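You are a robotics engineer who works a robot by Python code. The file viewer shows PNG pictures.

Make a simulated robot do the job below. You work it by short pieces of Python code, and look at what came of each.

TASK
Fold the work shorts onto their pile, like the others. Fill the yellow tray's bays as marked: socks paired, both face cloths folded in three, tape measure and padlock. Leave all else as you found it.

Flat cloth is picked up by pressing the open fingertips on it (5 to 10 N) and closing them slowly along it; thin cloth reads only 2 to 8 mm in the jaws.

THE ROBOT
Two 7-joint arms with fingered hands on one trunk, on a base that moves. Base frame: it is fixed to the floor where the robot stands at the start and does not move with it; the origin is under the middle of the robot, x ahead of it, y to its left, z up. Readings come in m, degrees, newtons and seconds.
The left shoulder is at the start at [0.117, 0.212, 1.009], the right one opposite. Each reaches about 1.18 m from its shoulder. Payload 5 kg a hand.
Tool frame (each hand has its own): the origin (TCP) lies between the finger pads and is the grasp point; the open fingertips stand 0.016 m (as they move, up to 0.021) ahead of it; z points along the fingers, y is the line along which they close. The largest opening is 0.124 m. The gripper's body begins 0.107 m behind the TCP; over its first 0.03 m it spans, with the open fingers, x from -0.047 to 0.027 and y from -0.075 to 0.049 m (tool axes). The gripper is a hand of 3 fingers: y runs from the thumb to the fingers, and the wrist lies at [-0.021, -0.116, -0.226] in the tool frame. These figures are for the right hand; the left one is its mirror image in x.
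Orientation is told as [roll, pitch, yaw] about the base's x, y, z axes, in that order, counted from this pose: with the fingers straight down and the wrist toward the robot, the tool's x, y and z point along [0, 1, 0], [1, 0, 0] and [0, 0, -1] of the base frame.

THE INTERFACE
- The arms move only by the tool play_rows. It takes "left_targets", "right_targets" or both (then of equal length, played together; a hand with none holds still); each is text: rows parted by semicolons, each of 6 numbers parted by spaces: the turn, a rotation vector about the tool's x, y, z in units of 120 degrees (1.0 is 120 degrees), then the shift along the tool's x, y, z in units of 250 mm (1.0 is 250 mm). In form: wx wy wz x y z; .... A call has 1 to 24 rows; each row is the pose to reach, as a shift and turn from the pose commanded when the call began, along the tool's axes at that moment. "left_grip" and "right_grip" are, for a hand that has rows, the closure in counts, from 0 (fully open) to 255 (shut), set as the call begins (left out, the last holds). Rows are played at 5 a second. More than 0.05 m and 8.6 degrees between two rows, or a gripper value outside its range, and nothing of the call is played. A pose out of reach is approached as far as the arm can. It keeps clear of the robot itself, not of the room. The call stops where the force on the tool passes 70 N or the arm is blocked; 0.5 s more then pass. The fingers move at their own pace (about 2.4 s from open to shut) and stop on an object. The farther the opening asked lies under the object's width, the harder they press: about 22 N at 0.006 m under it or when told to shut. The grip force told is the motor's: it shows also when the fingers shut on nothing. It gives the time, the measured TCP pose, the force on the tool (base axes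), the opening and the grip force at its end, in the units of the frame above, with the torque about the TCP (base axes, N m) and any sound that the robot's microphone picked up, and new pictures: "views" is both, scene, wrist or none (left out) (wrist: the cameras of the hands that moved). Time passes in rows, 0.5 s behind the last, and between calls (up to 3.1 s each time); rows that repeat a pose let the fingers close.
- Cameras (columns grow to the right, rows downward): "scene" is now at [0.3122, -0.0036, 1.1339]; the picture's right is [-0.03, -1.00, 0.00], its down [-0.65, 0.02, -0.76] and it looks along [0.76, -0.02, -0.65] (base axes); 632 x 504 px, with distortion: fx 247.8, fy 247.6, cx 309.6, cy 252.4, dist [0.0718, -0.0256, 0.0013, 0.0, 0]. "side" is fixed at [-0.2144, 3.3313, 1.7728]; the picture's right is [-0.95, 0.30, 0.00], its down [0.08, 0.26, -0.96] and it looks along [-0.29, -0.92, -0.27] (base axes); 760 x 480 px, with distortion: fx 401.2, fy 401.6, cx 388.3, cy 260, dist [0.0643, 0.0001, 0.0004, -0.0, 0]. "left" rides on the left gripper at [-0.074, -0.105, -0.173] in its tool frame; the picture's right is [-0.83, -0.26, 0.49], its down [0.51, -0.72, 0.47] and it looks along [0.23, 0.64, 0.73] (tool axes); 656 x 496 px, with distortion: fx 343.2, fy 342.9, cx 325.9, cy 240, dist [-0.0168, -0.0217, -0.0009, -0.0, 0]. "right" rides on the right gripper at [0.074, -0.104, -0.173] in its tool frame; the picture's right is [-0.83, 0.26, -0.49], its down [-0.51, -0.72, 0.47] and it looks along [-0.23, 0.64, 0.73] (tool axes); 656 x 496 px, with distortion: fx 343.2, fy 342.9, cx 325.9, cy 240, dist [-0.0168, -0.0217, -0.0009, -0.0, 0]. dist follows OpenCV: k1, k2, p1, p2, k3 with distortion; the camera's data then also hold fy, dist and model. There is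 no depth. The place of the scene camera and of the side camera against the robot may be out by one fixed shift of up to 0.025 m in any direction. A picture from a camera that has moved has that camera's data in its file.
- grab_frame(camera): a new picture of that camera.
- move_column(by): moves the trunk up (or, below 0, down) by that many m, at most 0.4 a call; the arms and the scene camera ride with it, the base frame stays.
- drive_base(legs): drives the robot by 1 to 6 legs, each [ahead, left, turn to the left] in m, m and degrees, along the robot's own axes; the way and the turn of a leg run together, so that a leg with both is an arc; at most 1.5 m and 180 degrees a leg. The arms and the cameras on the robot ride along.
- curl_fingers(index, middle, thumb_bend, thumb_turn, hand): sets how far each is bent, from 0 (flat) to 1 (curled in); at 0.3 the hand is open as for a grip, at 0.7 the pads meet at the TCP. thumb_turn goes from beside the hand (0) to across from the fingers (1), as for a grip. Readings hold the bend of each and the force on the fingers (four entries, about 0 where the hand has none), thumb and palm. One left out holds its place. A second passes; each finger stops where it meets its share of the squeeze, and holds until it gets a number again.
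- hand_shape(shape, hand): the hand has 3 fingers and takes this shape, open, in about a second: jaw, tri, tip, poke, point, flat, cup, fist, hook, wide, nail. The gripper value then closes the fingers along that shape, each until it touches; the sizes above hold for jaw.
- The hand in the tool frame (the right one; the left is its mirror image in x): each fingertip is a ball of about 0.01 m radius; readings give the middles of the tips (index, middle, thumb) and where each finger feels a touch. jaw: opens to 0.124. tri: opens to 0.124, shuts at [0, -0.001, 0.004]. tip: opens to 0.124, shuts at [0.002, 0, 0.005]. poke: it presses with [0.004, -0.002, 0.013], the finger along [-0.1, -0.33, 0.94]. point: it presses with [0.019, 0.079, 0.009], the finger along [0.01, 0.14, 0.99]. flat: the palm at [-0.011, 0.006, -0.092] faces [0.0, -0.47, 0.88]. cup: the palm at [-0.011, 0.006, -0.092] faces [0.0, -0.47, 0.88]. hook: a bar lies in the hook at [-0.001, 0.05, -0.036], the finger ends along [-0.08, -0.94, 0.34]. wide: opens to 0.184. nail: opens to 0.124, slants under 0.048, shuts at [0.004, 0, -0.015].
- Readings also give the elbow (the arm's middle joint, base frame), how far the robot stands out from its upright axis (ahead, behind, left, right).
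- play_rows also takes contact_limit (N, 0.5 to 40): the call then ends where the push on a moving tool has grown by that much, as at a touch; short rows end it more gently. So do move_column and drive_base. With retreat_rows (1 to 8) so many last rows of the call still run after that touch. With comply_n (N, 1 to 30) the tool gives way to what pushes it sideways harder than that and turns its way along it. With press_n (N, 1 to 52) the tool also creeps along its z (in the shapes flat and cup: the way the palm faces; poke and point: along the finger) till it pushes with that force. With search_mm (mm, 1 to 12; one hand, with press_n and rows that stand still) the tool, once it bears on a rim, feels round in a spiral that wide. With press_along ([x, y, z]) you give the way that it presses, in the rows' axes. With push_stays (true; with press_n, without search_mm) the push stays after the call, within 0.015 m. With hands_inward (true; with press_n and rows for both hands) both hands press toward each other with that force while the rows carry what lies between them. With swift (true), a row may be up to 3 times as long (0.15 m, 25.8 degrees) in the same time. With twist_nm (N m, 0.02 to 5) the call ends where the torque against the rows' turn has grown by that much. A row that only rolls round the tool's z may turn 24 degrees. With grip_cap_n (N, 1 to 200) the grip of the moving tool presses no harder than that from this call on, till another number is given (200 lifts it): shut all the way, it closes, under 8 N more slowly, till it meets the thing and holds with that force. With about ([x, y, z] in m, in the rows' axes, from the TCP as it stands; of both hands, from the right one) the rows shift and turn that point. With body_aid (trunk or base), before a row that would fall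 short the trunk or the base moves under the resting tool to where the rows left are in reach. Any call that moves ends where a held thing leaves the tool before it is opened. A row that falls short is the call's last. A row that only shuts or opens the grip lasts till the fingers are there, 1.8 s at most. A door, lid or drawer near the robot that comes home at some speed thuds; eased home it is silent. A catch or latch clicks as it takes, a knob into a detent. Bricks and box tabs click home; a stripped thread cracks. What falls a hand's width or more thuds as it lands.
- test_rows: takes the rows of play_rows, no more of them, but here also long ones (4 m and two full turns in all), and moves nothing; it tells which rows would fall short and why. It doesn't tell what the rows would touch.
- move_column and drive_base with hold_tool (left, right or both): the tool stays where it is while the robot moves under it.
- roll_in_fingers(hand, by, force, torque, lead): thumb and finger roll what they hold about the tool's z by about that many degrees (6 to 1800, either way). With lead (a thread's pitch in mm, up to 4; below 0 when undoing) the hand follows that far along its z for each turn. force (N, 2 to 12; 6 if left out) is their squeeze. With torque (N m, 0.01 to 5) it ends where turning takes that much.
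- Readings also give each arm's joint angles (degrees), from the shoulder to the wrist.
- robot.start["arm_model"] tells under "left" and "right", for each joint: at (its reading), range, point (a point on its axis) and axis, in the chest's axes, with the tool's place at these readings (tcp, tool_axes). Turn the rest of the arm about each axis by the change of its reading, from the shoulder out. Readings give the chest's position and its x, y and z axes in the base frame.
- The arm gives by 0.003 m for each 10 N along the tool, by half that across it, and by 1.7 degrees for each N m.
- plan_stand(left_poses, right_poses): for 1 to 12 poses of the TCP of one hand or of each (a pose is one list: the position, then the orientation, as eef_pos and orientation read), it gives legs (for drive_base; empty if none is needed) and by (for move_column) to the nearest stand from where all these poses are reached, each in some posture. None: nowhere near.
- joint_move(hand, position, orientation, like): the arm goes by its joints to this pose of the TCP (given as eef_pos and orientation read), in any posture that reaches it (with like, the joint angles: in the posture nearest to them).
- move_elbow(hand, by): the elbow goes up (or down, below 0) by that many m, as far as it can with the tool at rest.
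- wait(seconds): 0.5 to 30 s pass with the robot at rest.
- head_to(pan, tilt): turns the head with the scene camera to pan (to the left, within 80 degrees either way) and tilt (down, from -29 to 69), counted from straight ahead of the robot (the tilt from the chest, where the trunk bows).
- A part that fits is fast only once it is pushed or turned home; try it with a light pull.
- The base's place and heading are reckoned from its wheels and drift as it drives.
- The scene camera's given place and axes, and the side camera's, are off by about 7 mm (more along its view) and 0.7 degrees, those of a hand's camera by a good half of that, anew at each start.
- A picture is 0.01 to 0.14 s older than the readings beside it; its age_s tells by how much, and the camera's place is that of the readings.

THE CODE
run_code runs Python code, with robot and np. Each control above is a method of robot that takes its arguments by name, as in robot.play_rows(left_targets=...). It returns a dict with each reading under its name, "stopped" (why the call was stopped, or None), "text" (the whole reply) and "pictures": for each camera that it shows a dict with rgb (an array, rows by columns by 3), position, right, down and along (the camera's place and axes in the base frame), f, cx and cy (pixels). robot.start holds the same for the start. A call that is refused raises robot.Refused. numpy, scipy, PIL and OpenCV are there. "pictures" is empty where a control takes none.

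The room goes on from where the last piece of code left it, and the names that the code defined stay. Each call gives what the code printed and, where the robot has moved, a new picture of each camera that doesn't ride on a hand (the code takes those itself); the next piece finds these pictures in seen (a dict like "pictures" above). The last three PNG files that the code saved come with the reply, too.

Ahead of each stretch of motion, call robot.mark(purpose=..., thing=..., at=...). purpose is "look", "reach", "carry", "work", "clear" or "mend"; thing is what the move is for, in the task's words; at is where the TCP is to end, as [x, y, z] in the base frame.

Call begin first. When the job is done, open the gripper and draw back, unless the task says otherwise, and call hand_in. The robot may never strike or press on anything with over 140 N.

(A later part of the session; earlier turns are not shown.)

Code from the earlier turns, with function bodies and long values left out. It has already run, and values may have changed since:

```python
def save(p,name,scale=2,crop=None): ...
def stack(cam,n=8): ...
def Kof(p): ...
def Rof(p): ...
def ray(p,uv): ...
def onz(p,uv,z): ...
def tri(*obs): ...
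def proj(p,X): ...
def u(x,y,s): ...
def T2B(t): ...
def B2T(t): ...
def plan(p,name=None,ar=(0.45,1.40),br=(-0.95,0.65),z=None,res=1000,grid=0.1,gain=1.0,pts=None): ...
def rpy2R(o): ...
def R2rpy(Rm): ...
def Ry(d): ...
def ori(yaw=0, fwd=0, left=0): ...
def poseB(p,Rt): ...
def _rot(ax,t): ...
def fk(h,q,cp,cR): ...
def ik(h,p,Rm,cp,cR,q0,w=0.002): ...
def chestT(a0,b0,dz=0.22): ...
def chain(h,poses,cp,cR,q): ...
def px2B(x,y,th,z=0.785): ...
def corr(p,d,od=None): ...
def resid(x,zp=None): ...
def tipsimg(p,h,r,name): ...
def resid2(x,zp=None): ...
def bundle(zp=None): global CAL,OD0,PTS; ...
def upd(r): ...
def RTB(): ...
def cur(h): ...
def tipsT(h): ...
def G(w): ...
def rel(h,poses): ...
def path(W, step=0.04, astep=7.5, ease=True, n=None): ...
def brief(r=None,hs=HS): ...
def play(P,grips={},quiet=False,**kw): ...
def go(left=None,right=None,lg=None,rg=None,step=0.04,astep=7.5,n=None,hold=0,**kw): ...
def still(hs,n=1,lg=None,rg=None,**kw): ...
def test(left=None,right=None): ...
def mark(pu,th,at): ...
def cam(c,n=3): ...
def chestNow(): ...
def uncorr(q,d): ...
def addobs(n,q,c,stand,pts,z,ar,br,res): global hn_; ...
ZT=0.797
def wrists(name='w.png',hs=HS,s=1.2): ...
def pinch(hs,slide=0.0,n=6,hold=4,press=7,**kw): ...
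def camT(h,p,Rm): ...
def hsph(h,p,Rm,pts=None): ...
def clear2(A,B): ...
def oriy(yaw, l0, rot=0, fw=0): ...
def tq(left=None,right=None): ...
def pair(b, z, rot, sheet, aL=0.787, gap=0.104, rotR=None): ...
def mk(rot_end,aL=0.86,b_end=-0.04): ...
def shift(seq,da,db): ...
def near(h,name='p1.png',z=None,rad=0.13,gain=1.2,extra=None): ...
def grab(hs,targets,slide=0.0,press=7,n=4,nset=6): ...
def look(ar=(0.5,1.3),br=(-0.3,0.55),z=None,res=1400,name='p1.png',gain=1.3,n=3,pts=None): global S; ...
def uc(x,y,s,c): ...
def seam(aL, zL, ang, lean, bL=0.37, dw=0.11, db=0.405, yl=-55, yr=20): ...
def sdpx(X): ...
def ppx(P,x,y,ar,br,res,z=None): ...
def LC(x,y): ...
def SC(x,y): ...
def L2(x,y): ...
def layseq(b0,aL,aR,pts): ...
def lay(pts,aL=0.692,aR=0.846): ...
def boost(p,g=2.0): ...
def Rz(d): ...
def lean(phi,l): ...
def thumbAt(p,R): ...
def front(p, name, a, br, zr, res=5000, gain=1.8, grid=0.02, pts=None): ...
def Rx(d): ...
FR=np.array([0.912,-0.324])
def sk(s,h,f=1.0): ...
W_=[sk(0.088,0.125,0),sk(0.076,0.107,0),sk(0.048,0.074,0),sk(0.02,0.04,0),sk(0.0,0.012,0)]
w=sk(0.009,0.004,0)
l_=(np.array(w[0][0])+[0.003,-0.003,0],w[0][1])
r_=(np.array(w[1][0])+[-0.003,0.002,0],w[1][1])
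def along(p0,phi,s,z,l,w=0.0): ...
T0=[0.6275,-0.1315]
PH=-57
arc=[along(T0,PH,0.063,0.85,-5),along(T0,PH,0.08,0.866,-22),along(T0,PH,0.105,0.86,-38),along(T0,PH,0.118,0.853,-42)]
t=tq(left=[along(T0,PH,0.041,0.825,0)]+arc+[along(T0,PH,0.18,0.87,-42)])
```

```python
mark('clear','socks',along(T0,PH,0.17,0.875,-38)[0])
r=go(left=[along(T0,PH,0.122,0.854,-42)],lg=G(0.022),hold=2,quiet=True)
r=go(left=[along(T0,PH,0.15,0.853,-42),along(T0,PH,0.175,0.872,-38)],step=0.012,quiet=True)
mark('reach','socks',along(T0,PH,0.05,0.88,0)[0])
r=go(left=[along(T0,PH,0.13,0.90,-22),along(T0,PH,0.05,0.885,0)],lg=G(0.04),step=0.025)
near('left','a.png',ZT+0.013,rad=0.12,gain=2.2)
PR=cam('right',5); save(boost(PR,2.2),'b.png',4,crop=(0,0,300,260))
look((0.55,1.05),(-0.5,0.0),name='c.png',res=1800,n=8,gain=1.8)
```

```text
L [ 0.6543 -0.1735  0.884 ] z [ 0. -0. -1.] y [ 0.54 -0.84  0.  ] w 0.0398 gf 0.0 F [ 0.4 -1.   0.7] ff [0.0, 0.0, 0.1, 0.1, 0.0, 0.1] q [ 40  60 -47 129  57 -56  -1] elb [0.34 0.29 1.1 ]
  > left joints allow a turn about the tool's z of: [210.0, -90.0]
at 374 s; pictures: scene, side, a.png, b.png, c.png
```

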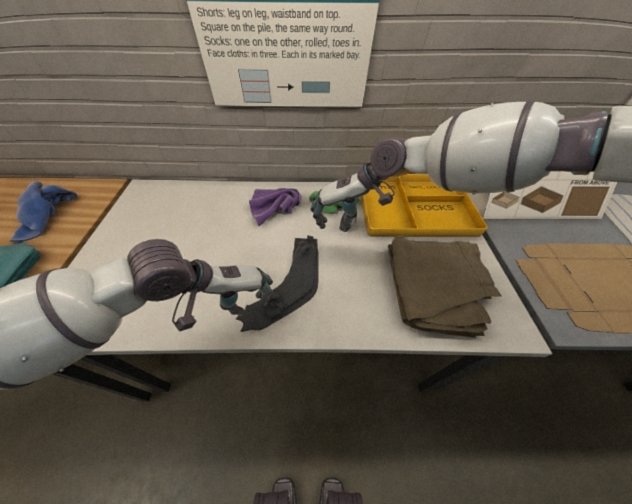

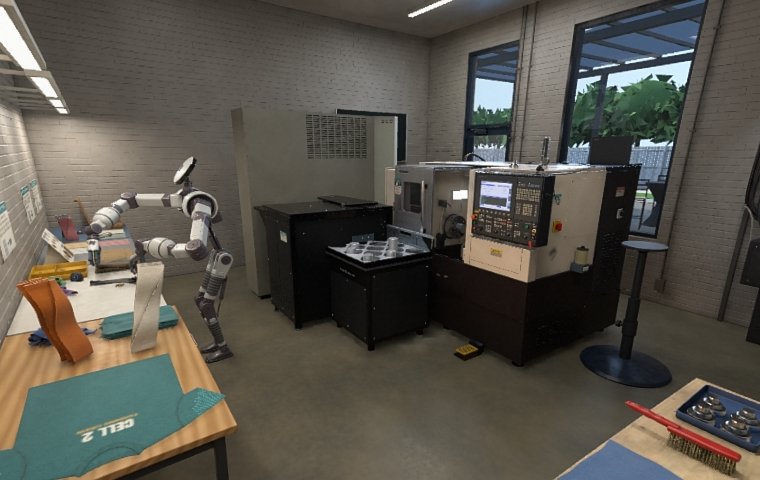

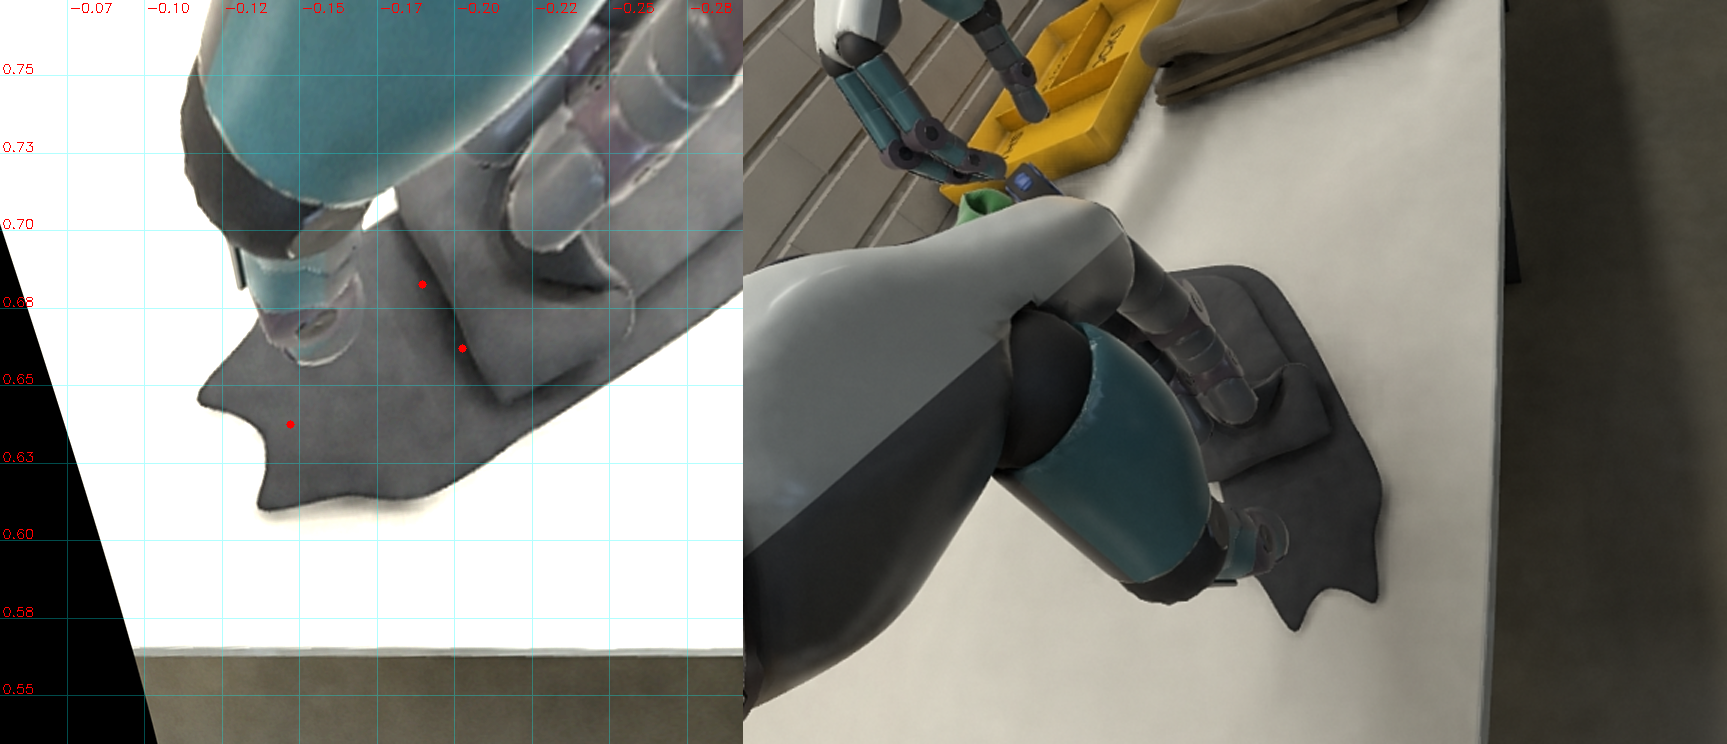

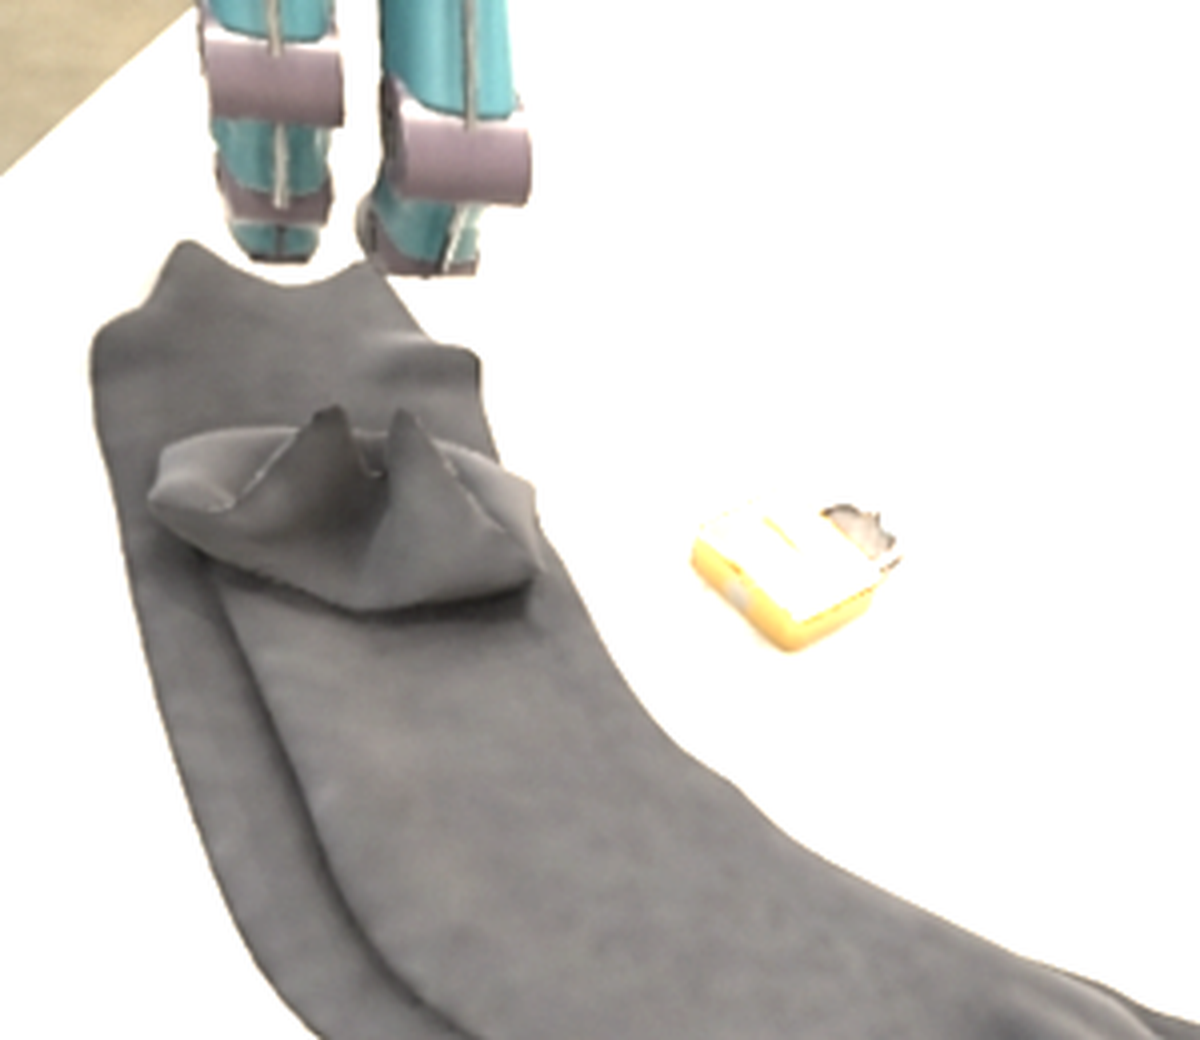

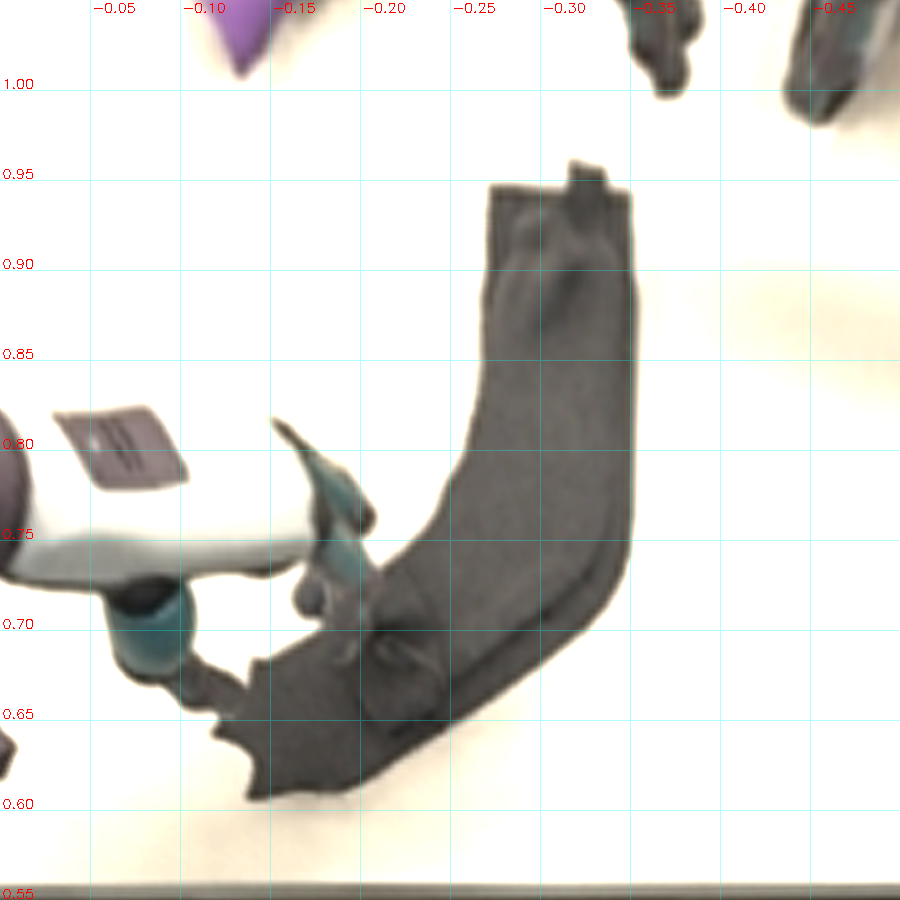

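```python
arc=[along(T0,PH,0.052,0.852,-6),along(T0,PH,0.075,0.872,-22),along(T0,PH,0.105,0.87,-36),along(T0,PH,0.125,0.862,-42)]
mark('reach','socks',along(T0,PH,0.039,0.825,0)[0])
r=go(left=[along(T0,PH,0.039,0.855,0)],lg=G(0.028),step=0.012,quiet=True)
r=grab(['left'],[along(T0,PH,0.039,0.834,0)],slide=0.008,press=8)
mark('work','socks',arc[-1][0])
r=go(left=arc,step=0.012,astep=6)
wrists('b.png',s=1.3)
save(boost(cam('scene',8),1.8),'c.png',7,crop=(200,220,360,360))
```

```text
contact [array([ 0.6493, -0.1648,  0.8215])] [2.9]
L [ 0.6541 -0.1713  0.8213] z [ 0.  0. -1.] y [ 0.54 -0.84  0.  ] w 0.0 gf 22.2 F [ 1.2 -0.3  5.9] ff [0.0, 0.0, 0.0, 0.0, 0.0, 0.1] q [ 36  58 -49 124  54 -51  -4] elb [0.33 0.28 1.08]
  > left_mean force: [0.75, -1.28, 7.75]
  > right_mean force: [0.13, 0.02, 0.08]
  > left joints allow a turn about the tool's z of: [200.0, -160.0]
L [ 0.695  -0.236   0.8602] z [-0.37  0.56 -0.74] y [ 0.4  -0.62 -0.67] w 0.0 gf 21.8 F [ 0.5 -1.3  1.4] ff [0.0, 0.0, 0.0, 0.0, 0.0, 0.1] q [  64   31  -66  106   56 -103    8] elb [0.53 0.11 1.06]
  > left joints allow a turn about the tool's z of: [80.0, -160.0]
at 383 s; pictures: scene, side, b.png, c.png
```

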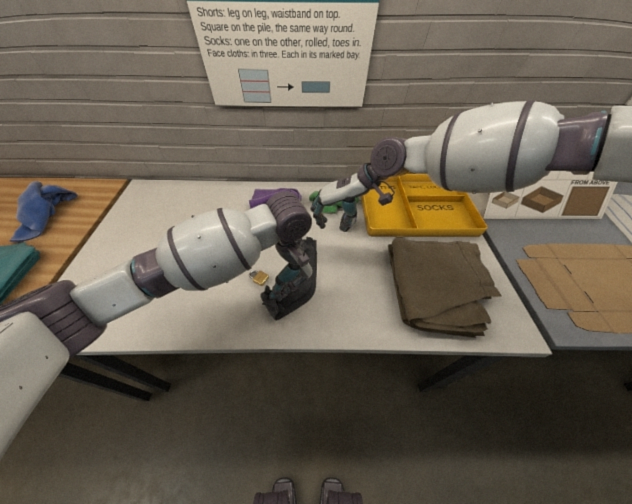

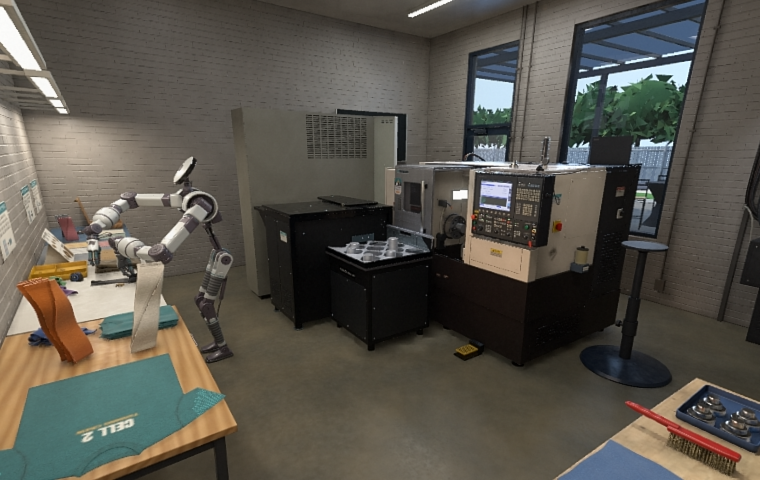

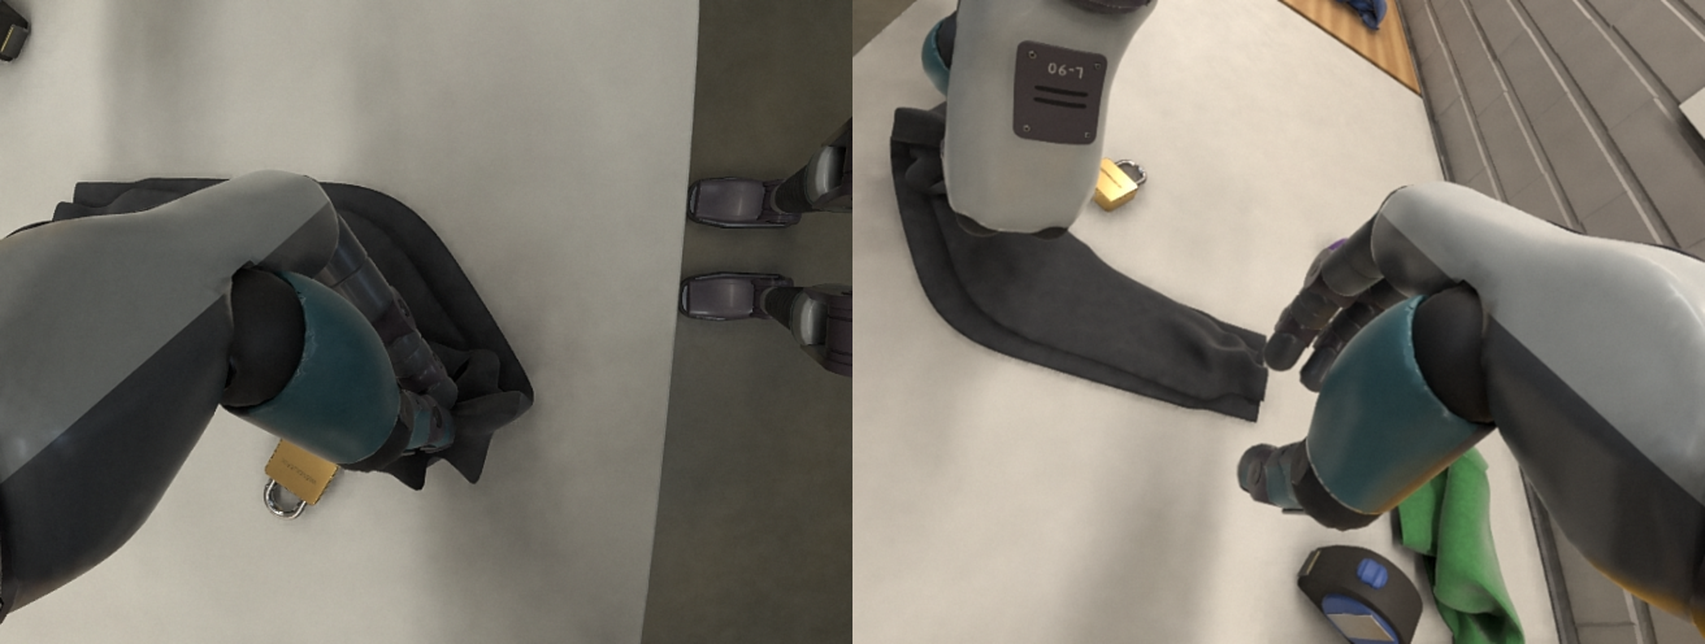

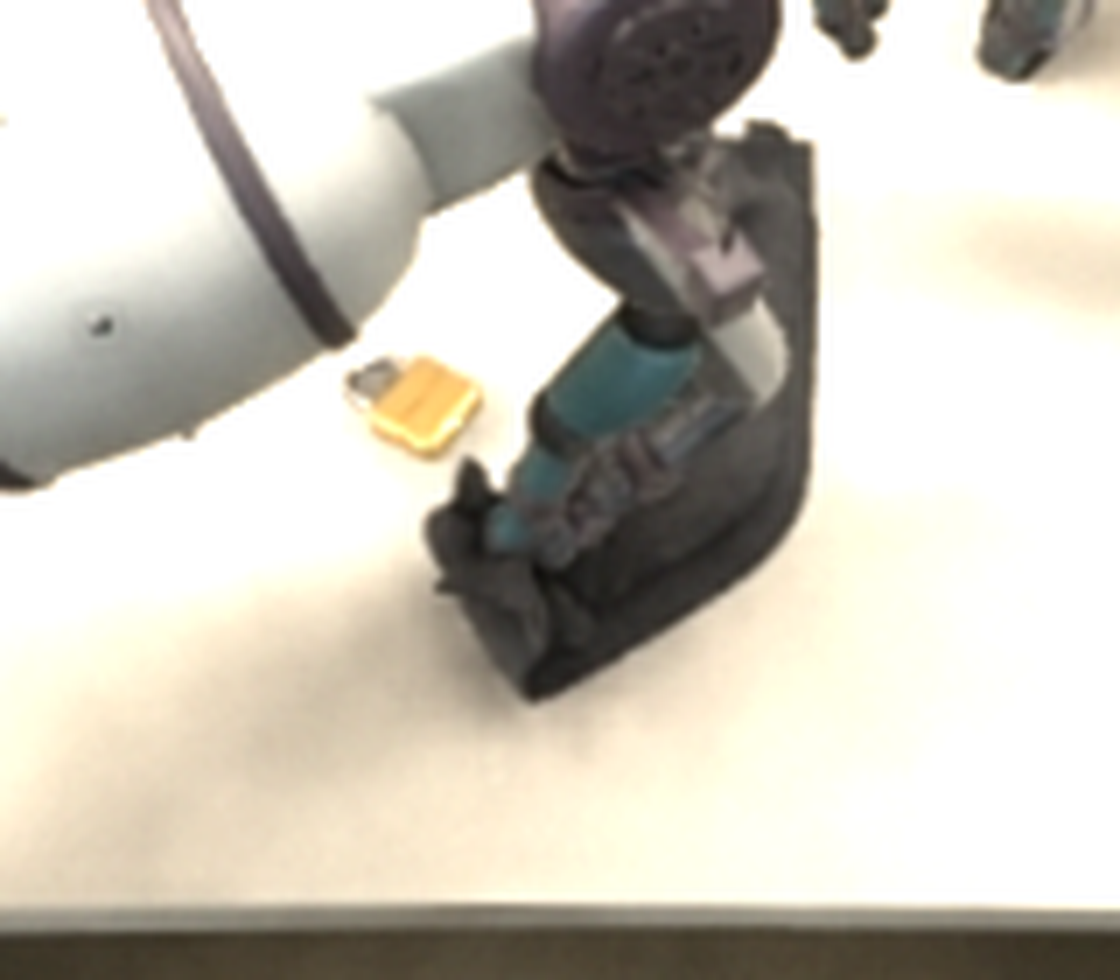

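```python
mark('work','socks',along(T0,PH,0.148,0.853,-42)[0])
r=go(left=[along(T0,PH,0.138,0.86,-42),along(T0,PH,0.148,0.853,-42)],step=0.008,quiet=True)
mark('clear','socks',along(T0,PH,0.20,0.875,-38)[0])
r=still(['left'],n=2,lg=G(0.022),quiet=True)
r=go(left=[along(T0,PH,0.178,0.853,-42),along(T0,PH,0.20,0.875,-38)],step=0.012,quiet=True)
mark('reach','socks',along(T0,PH,0.08,0.90,10)[0])
r=go(left=[along(T0,PH,0.16,0.91,-20),along(T0,PH,0.085,0.905,10)],lg=G(0.06),step=0.025)
near('left','a.png',ZT+0.02,rad=0.14,gain=2.4)
PR=cam('right',5); save(boost(PR,2.2),'b.png',4,crop=(0,0,300,260))
look((0.55,1.05),(-0.5,0.0),name='c.png',res=1800,n=8,gain=2.0)
```

```text
L [ 0.6737 -0.2026  0.905 ] z [ 0.1  -0.15 -0.98] y [ 0.53 -0.83  0.18] w 0.0578 gf 0.0 F [ 0.5 -0.7  0.7] ff [0.1, 0.0, 0.0, 0.0, 0.1, 0.0] q [ 38  59 -44 129  58 -47  -3] elb [0.33 0.28 1.1 ]
  > left joints allow a turn about the tool's z of: [200.0, -140.0]
at 389 s; pictures: scene, side, a.png, b.png, c.png
```

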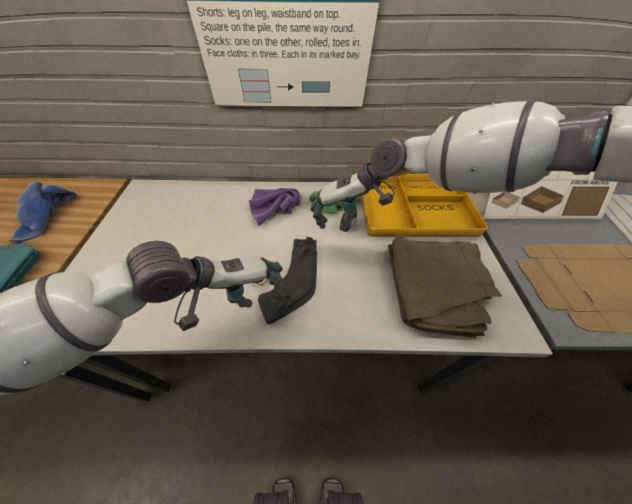

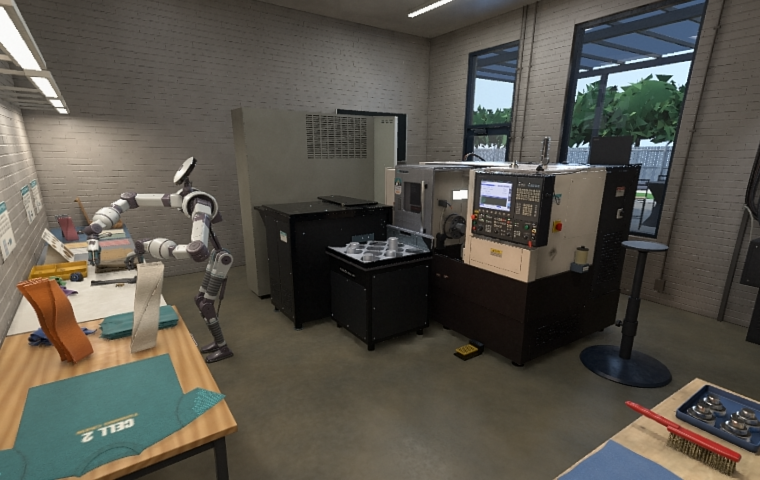

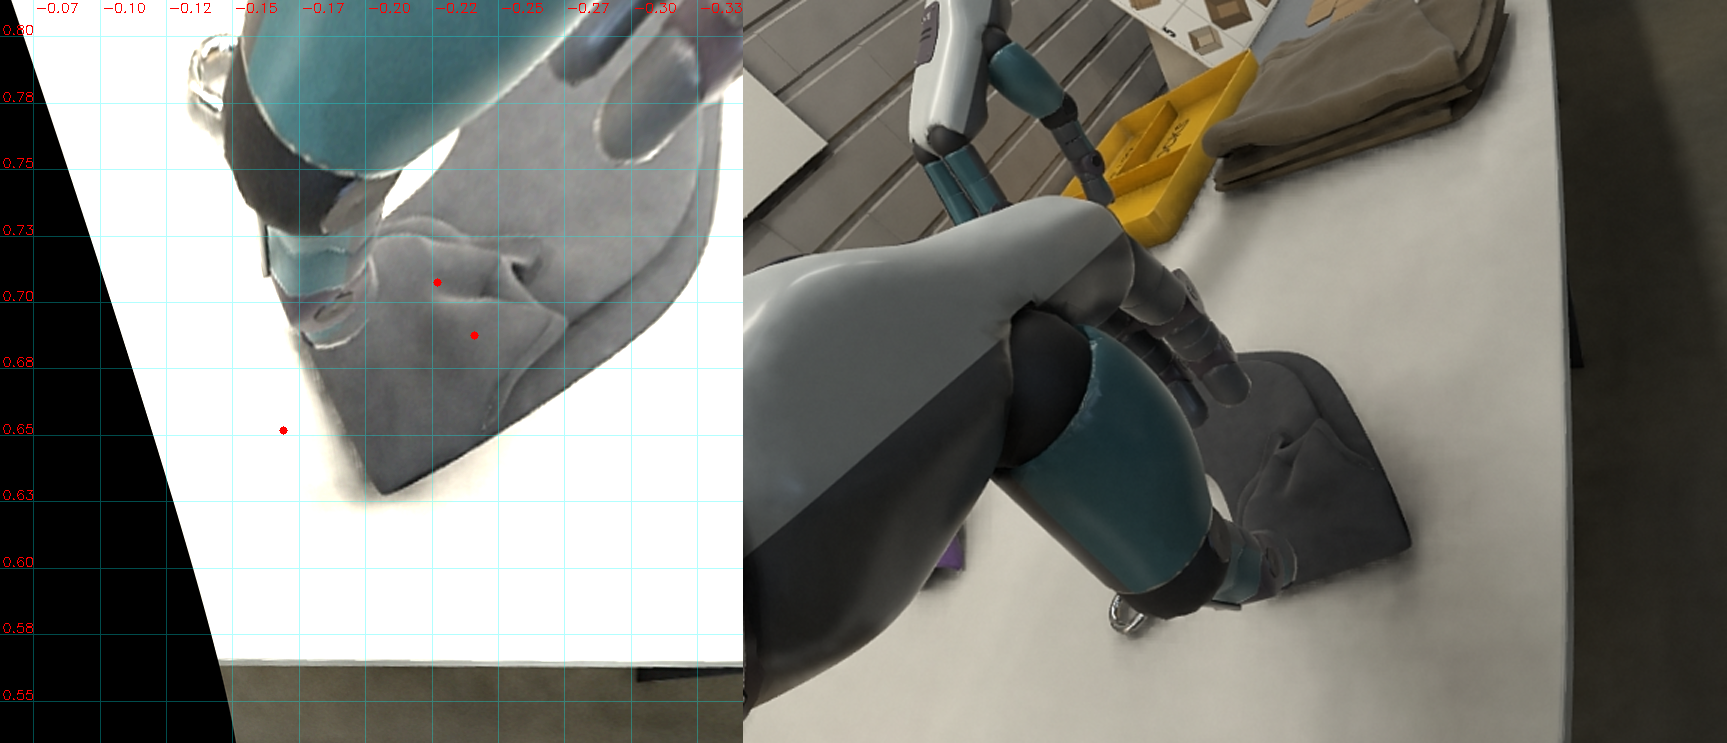

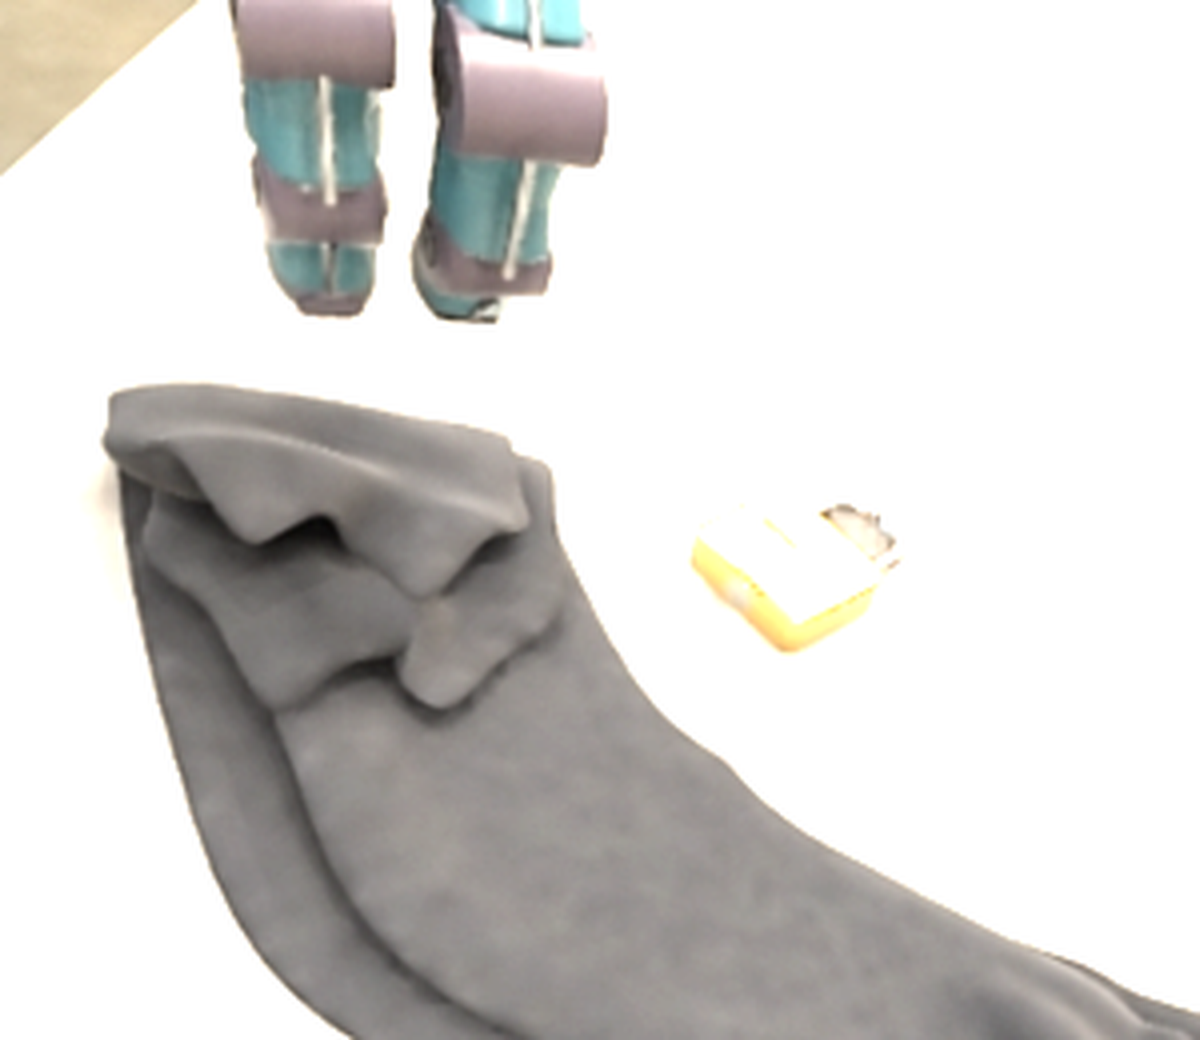

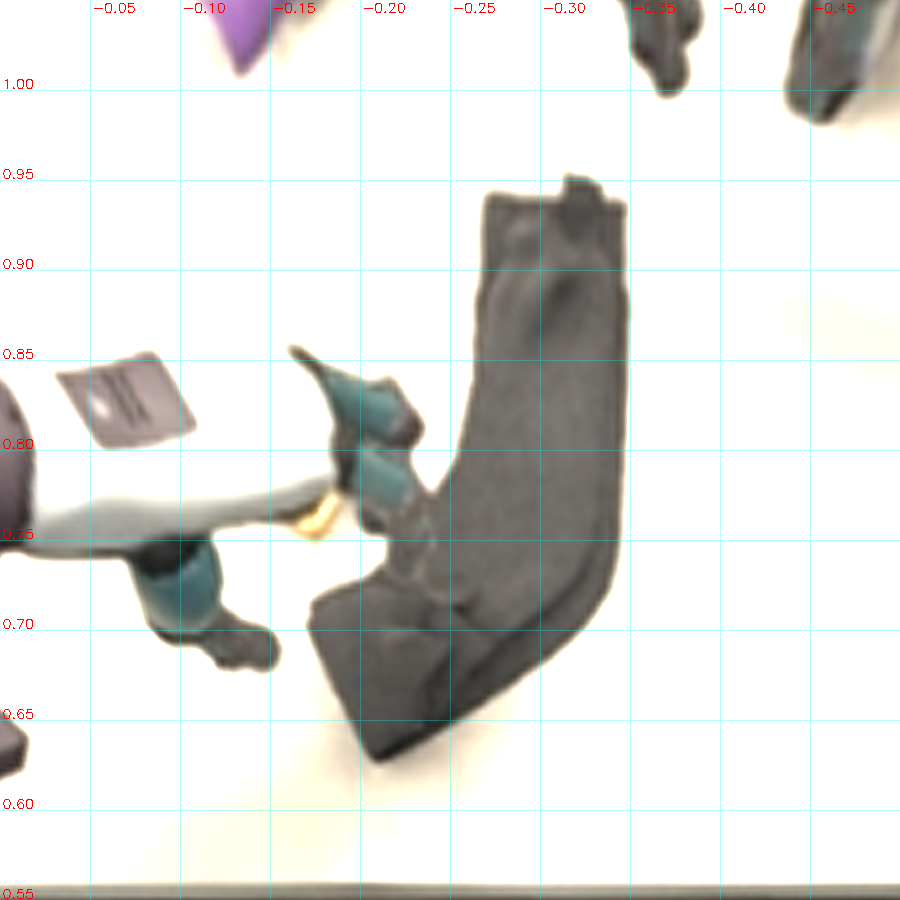

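```python
F1=[0.666,-0.186]
def al(p0,head,s,z,phi,l,w=0.0):
    p,_=along(p0,head,s,z,0,w); return (p,lean(phi,l))
mark('reach','socks',al(F1,-62,0.013,0.828,-62,12)[0])
r=go(left=[al(F1,-62,0.010,0.87,-62,12)],lg=G(0.032),step=0.015,quiet=True)
r=go(left=[al(F1,-62,0.012,0.826,-62,12)],step=0.009,contact_limit=4)
print(tipsT('left'))
r=still(['left'],n=6,lg=255)
mark('work','socks',al(F1,-47,0.10,0.857,-33,-42)[0])
r=go(left=[al(F1,-56,0.018,0.845,-60,6),al(F1,-50,0.035,0.866,-55,-8)],step=0.012,astep=6)
near('left','a.png',ZT+0.02,rad=0.14,gain=2.4)
PR=cam('right',5); save(boost(PR,2.2),'b.png',4,crop=(0,0,300,260))
save(boost(cam('scene',8),2.0),'c.png',7,crop=(200,220,360,360))
```

```text
L [ 0.6718 -0.1966  0.8265] z [ 0.1  -0.18 -0.98] y [ 0.46 -0.86  0.21] w 0.0309 gf 0.0 F [ 0.1 -0.1  1.4] ff [0.0, 0.0, 0.1, 0.0, 1.2, 0.1] q [ 34  58 -48 121  64 -38 -18] elb [0.32 0.28 1.08]
  > left_touch: [-, -, [-0.0053, -0.031, 0.0155]]
  > left joints allow a turn about the tool's z of: [230.0, -160.0]
[[ 0.6767 -0.223   0.8273]
 [ 0.6978 -0.2128  0.8268]
 [ 0.6605 -0.1748  0.817 ]]
L [ 0.6714 -0.1967  0.8269] z [ 0.1  -0.18 -0.98] y [ 0.46 -0.86  0.21] w 0.0 gf 22.0 F [-0.8 -0.4  2.8] ff [0.1, 0.1, 0.1, 0.0, 0.0, 0.0] q [ 34  58 -48 121  64 -38 -18] elb [0.32 0.28 1.08]
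  > left_mean force: [0.46, -0.31, 2.26]
  > right_mean force: [0.21, -0.06, 0.1]
  > left joints allow a turn about the tool's z of: [230.0, -160.0]
L [ 0.6891 -0.2131  0.8652] z [-0.08  0.11 -0.99] y [ 0.57 -0.81 -0.14] w 0.0 gf 21.9 F [ 0.1 -0.3 -0.1] ff [0.1, 0.0, 0.0, 0.0, 0.1, 0.0] q [ 46  48 -51 122  53 -70   3] elb [0.4  0.23 1.06]
  > left joints allow a turn about the tool's z of: [200.0, -80.0]
at 396 s; pictures: scene, side, a.png, b.png, c.png
```

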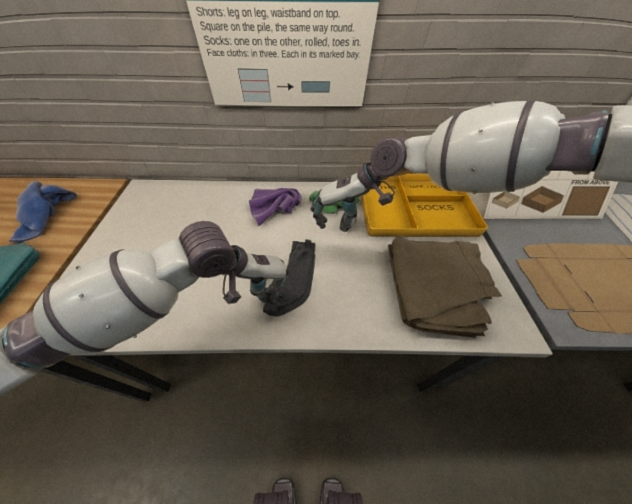

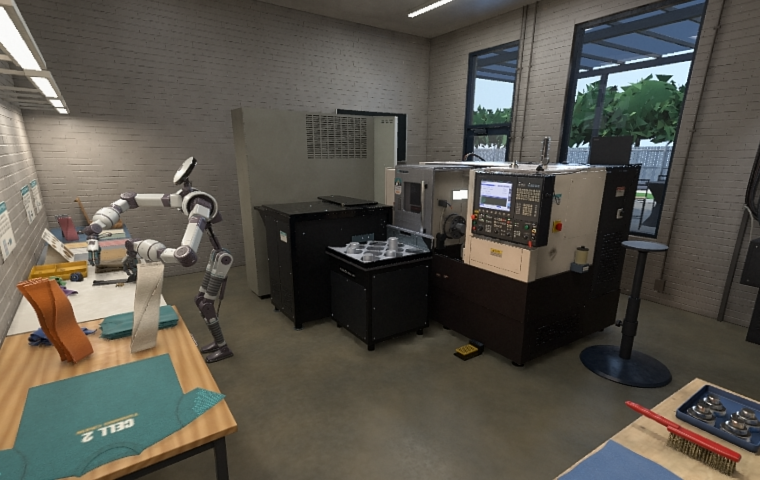

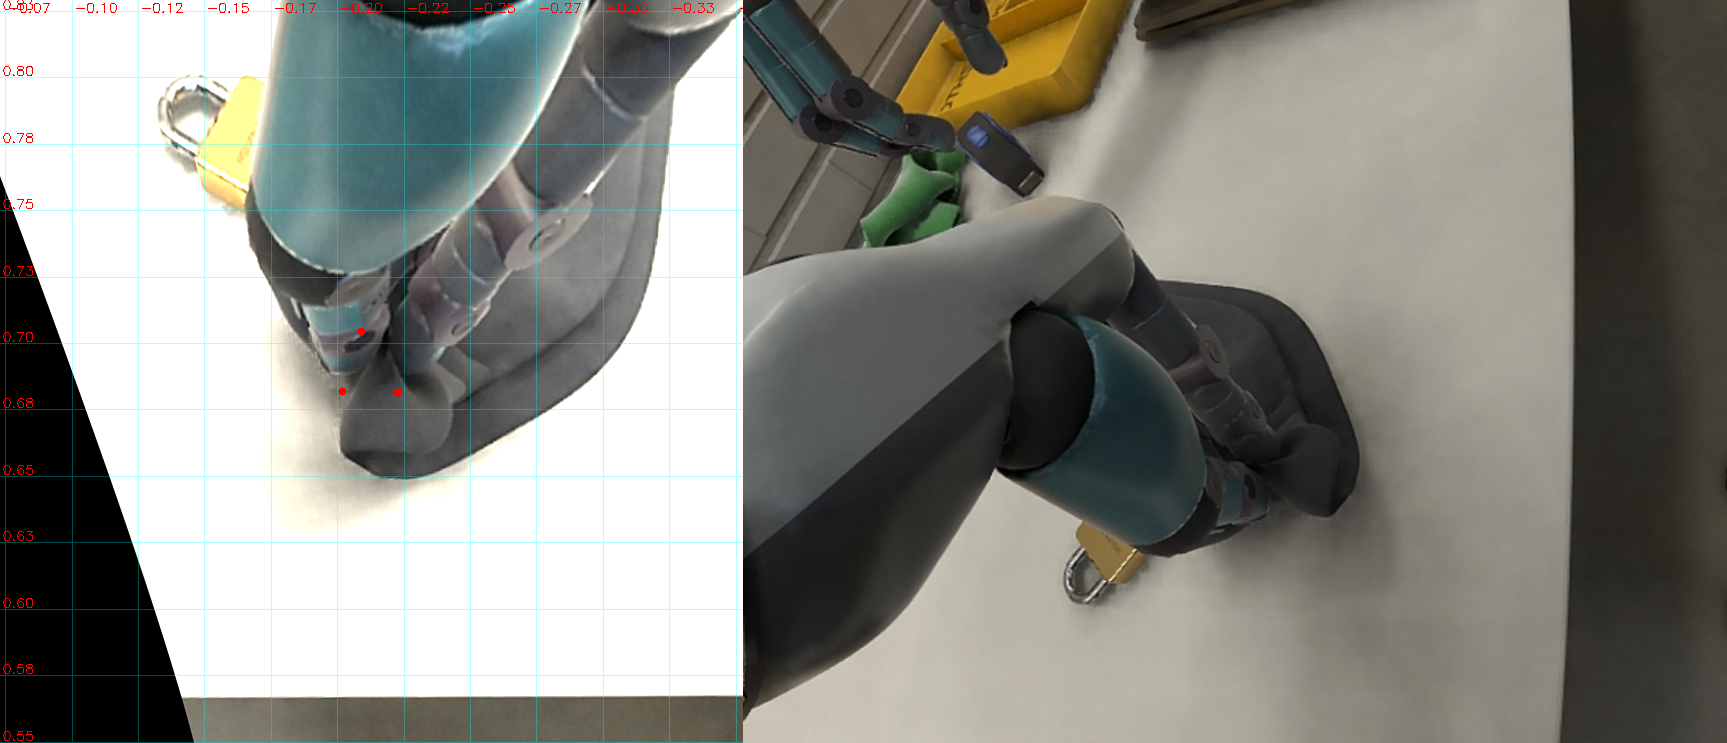

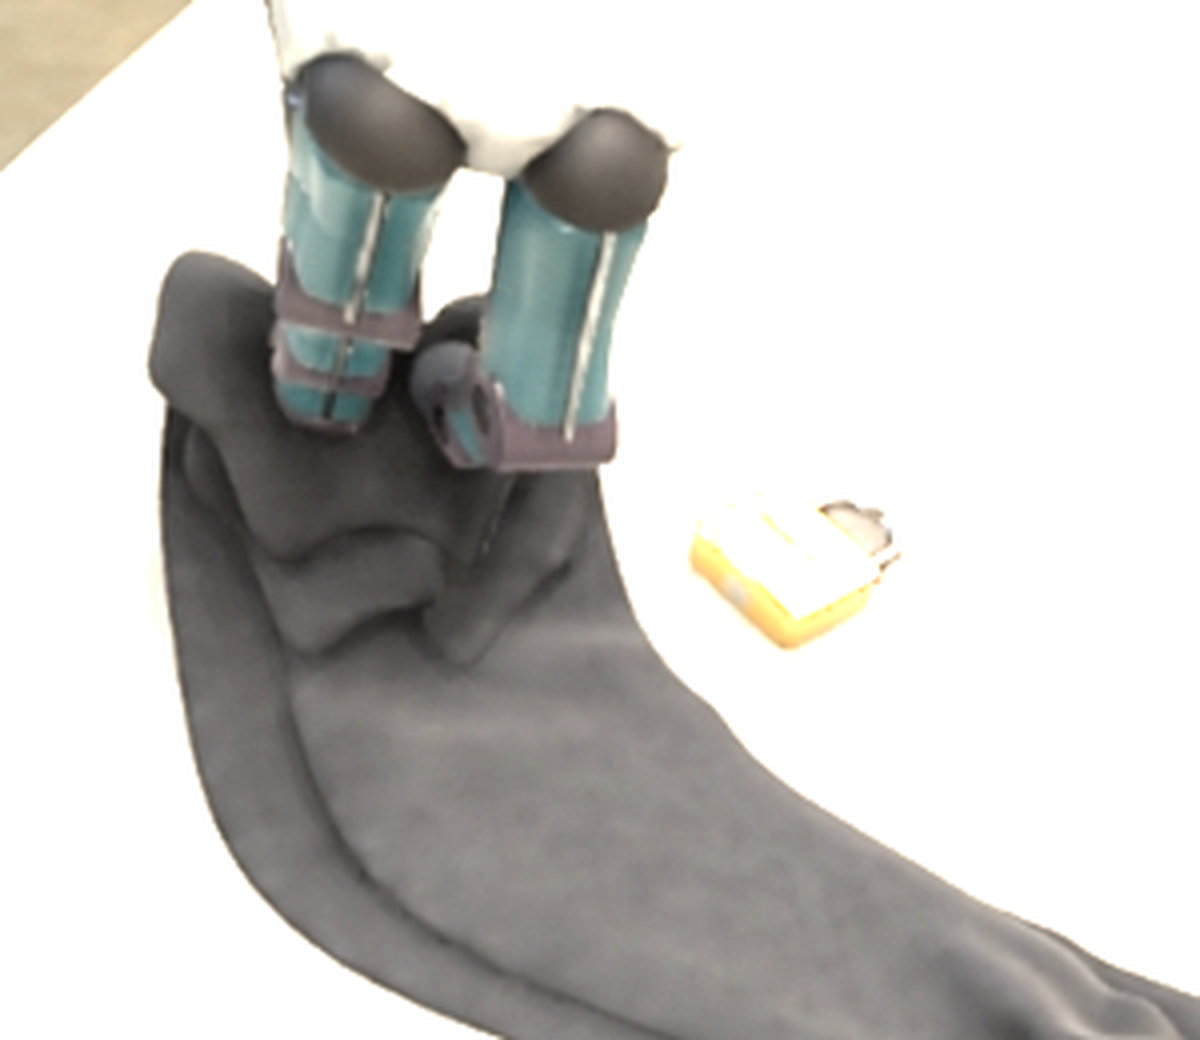

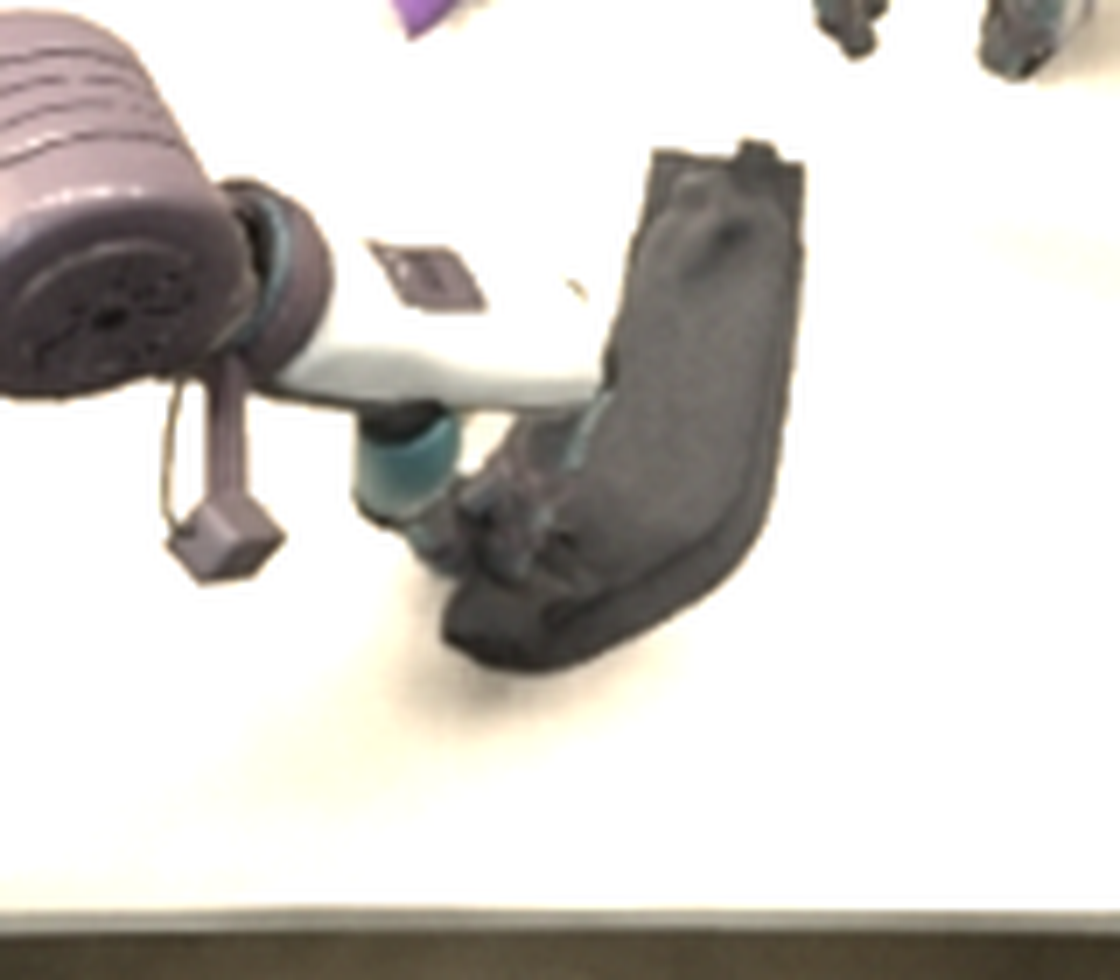

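```python
arc=[al(F1,-48,0.055,0.881,-48,-20),al(F1,-47,0.085,0.876,-40,-33),al(F1,-47,0.115,0.856,-33,-42)]
out=[al(F1,-45,0.145,0.856,-33,-42),al(F1,-43,0.17,0.88,-33,-38)]
t=tq(left=arc+out); print(t)
if 'short' not in t:
    r=go(left=arc,step=0.012,astep=6)
    PLa=cam('left',3)
    mark('clear','socks',out[-1][0])
    r=still(['left'],n=2,lg=G(0.024),quiet=True)
    r=go(left=out,step=0.012,quiet=True)
    mark('reach','socks',al(F1,-50,0.06,0.905,-38,10)[0])
    r=go(left=[al(F1,-45,0.135,0.915,-35,-20),al(F1,-50,0.055,0.91,-38,10)],lg=G(0.045),step=0.025)
    near('left','a.png',ZT+0.025,rad=0.14,gain=2.4)
    PR=cam('right',5); save(boost(PR,2.2),'b.png',4,crop=(0,40,300,300))
    look((0.55,1.05),(-0.5,0.0),name='c.png',res=1800,n=8,gain=2.0)
```

```text
every row is in reach
L [ 0.7437 -0.2699  0.8558] z [-0.56  0.36 -0.74] y [ 0.62 -0.4  -0.67] w 0.0 gf 21.8 F [ 0.  -0.3  0.2] ff [0.0, 0.0, 0.0, 0.1, 0.0, 0.1] q [  64   26  -61   96   55 -104   24] elb [0.55 0.07 1.05]
  > left joints allow a turn about the tool's z of: [100.0, -90.0]
L [ 0.7013 -0.2279  0.9102] z [ 0.14 -0.11 -0.98] y [ 0.77 -0.61  0.17] w 0.0408 gf 0.0 F [-0.1  0.  -0.6] ff [0.0, 0.0, 0.0, 0.0, 0.1, 0.1] q [ 40  53 -48 131  33 -56  26] elb [0.35 0.25 1.06]
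  > left joints allow a turn about the tool's z of: [250.0, -130.0]
at 404 s; pictures: scene, side, a.png, b.png, c.png
```

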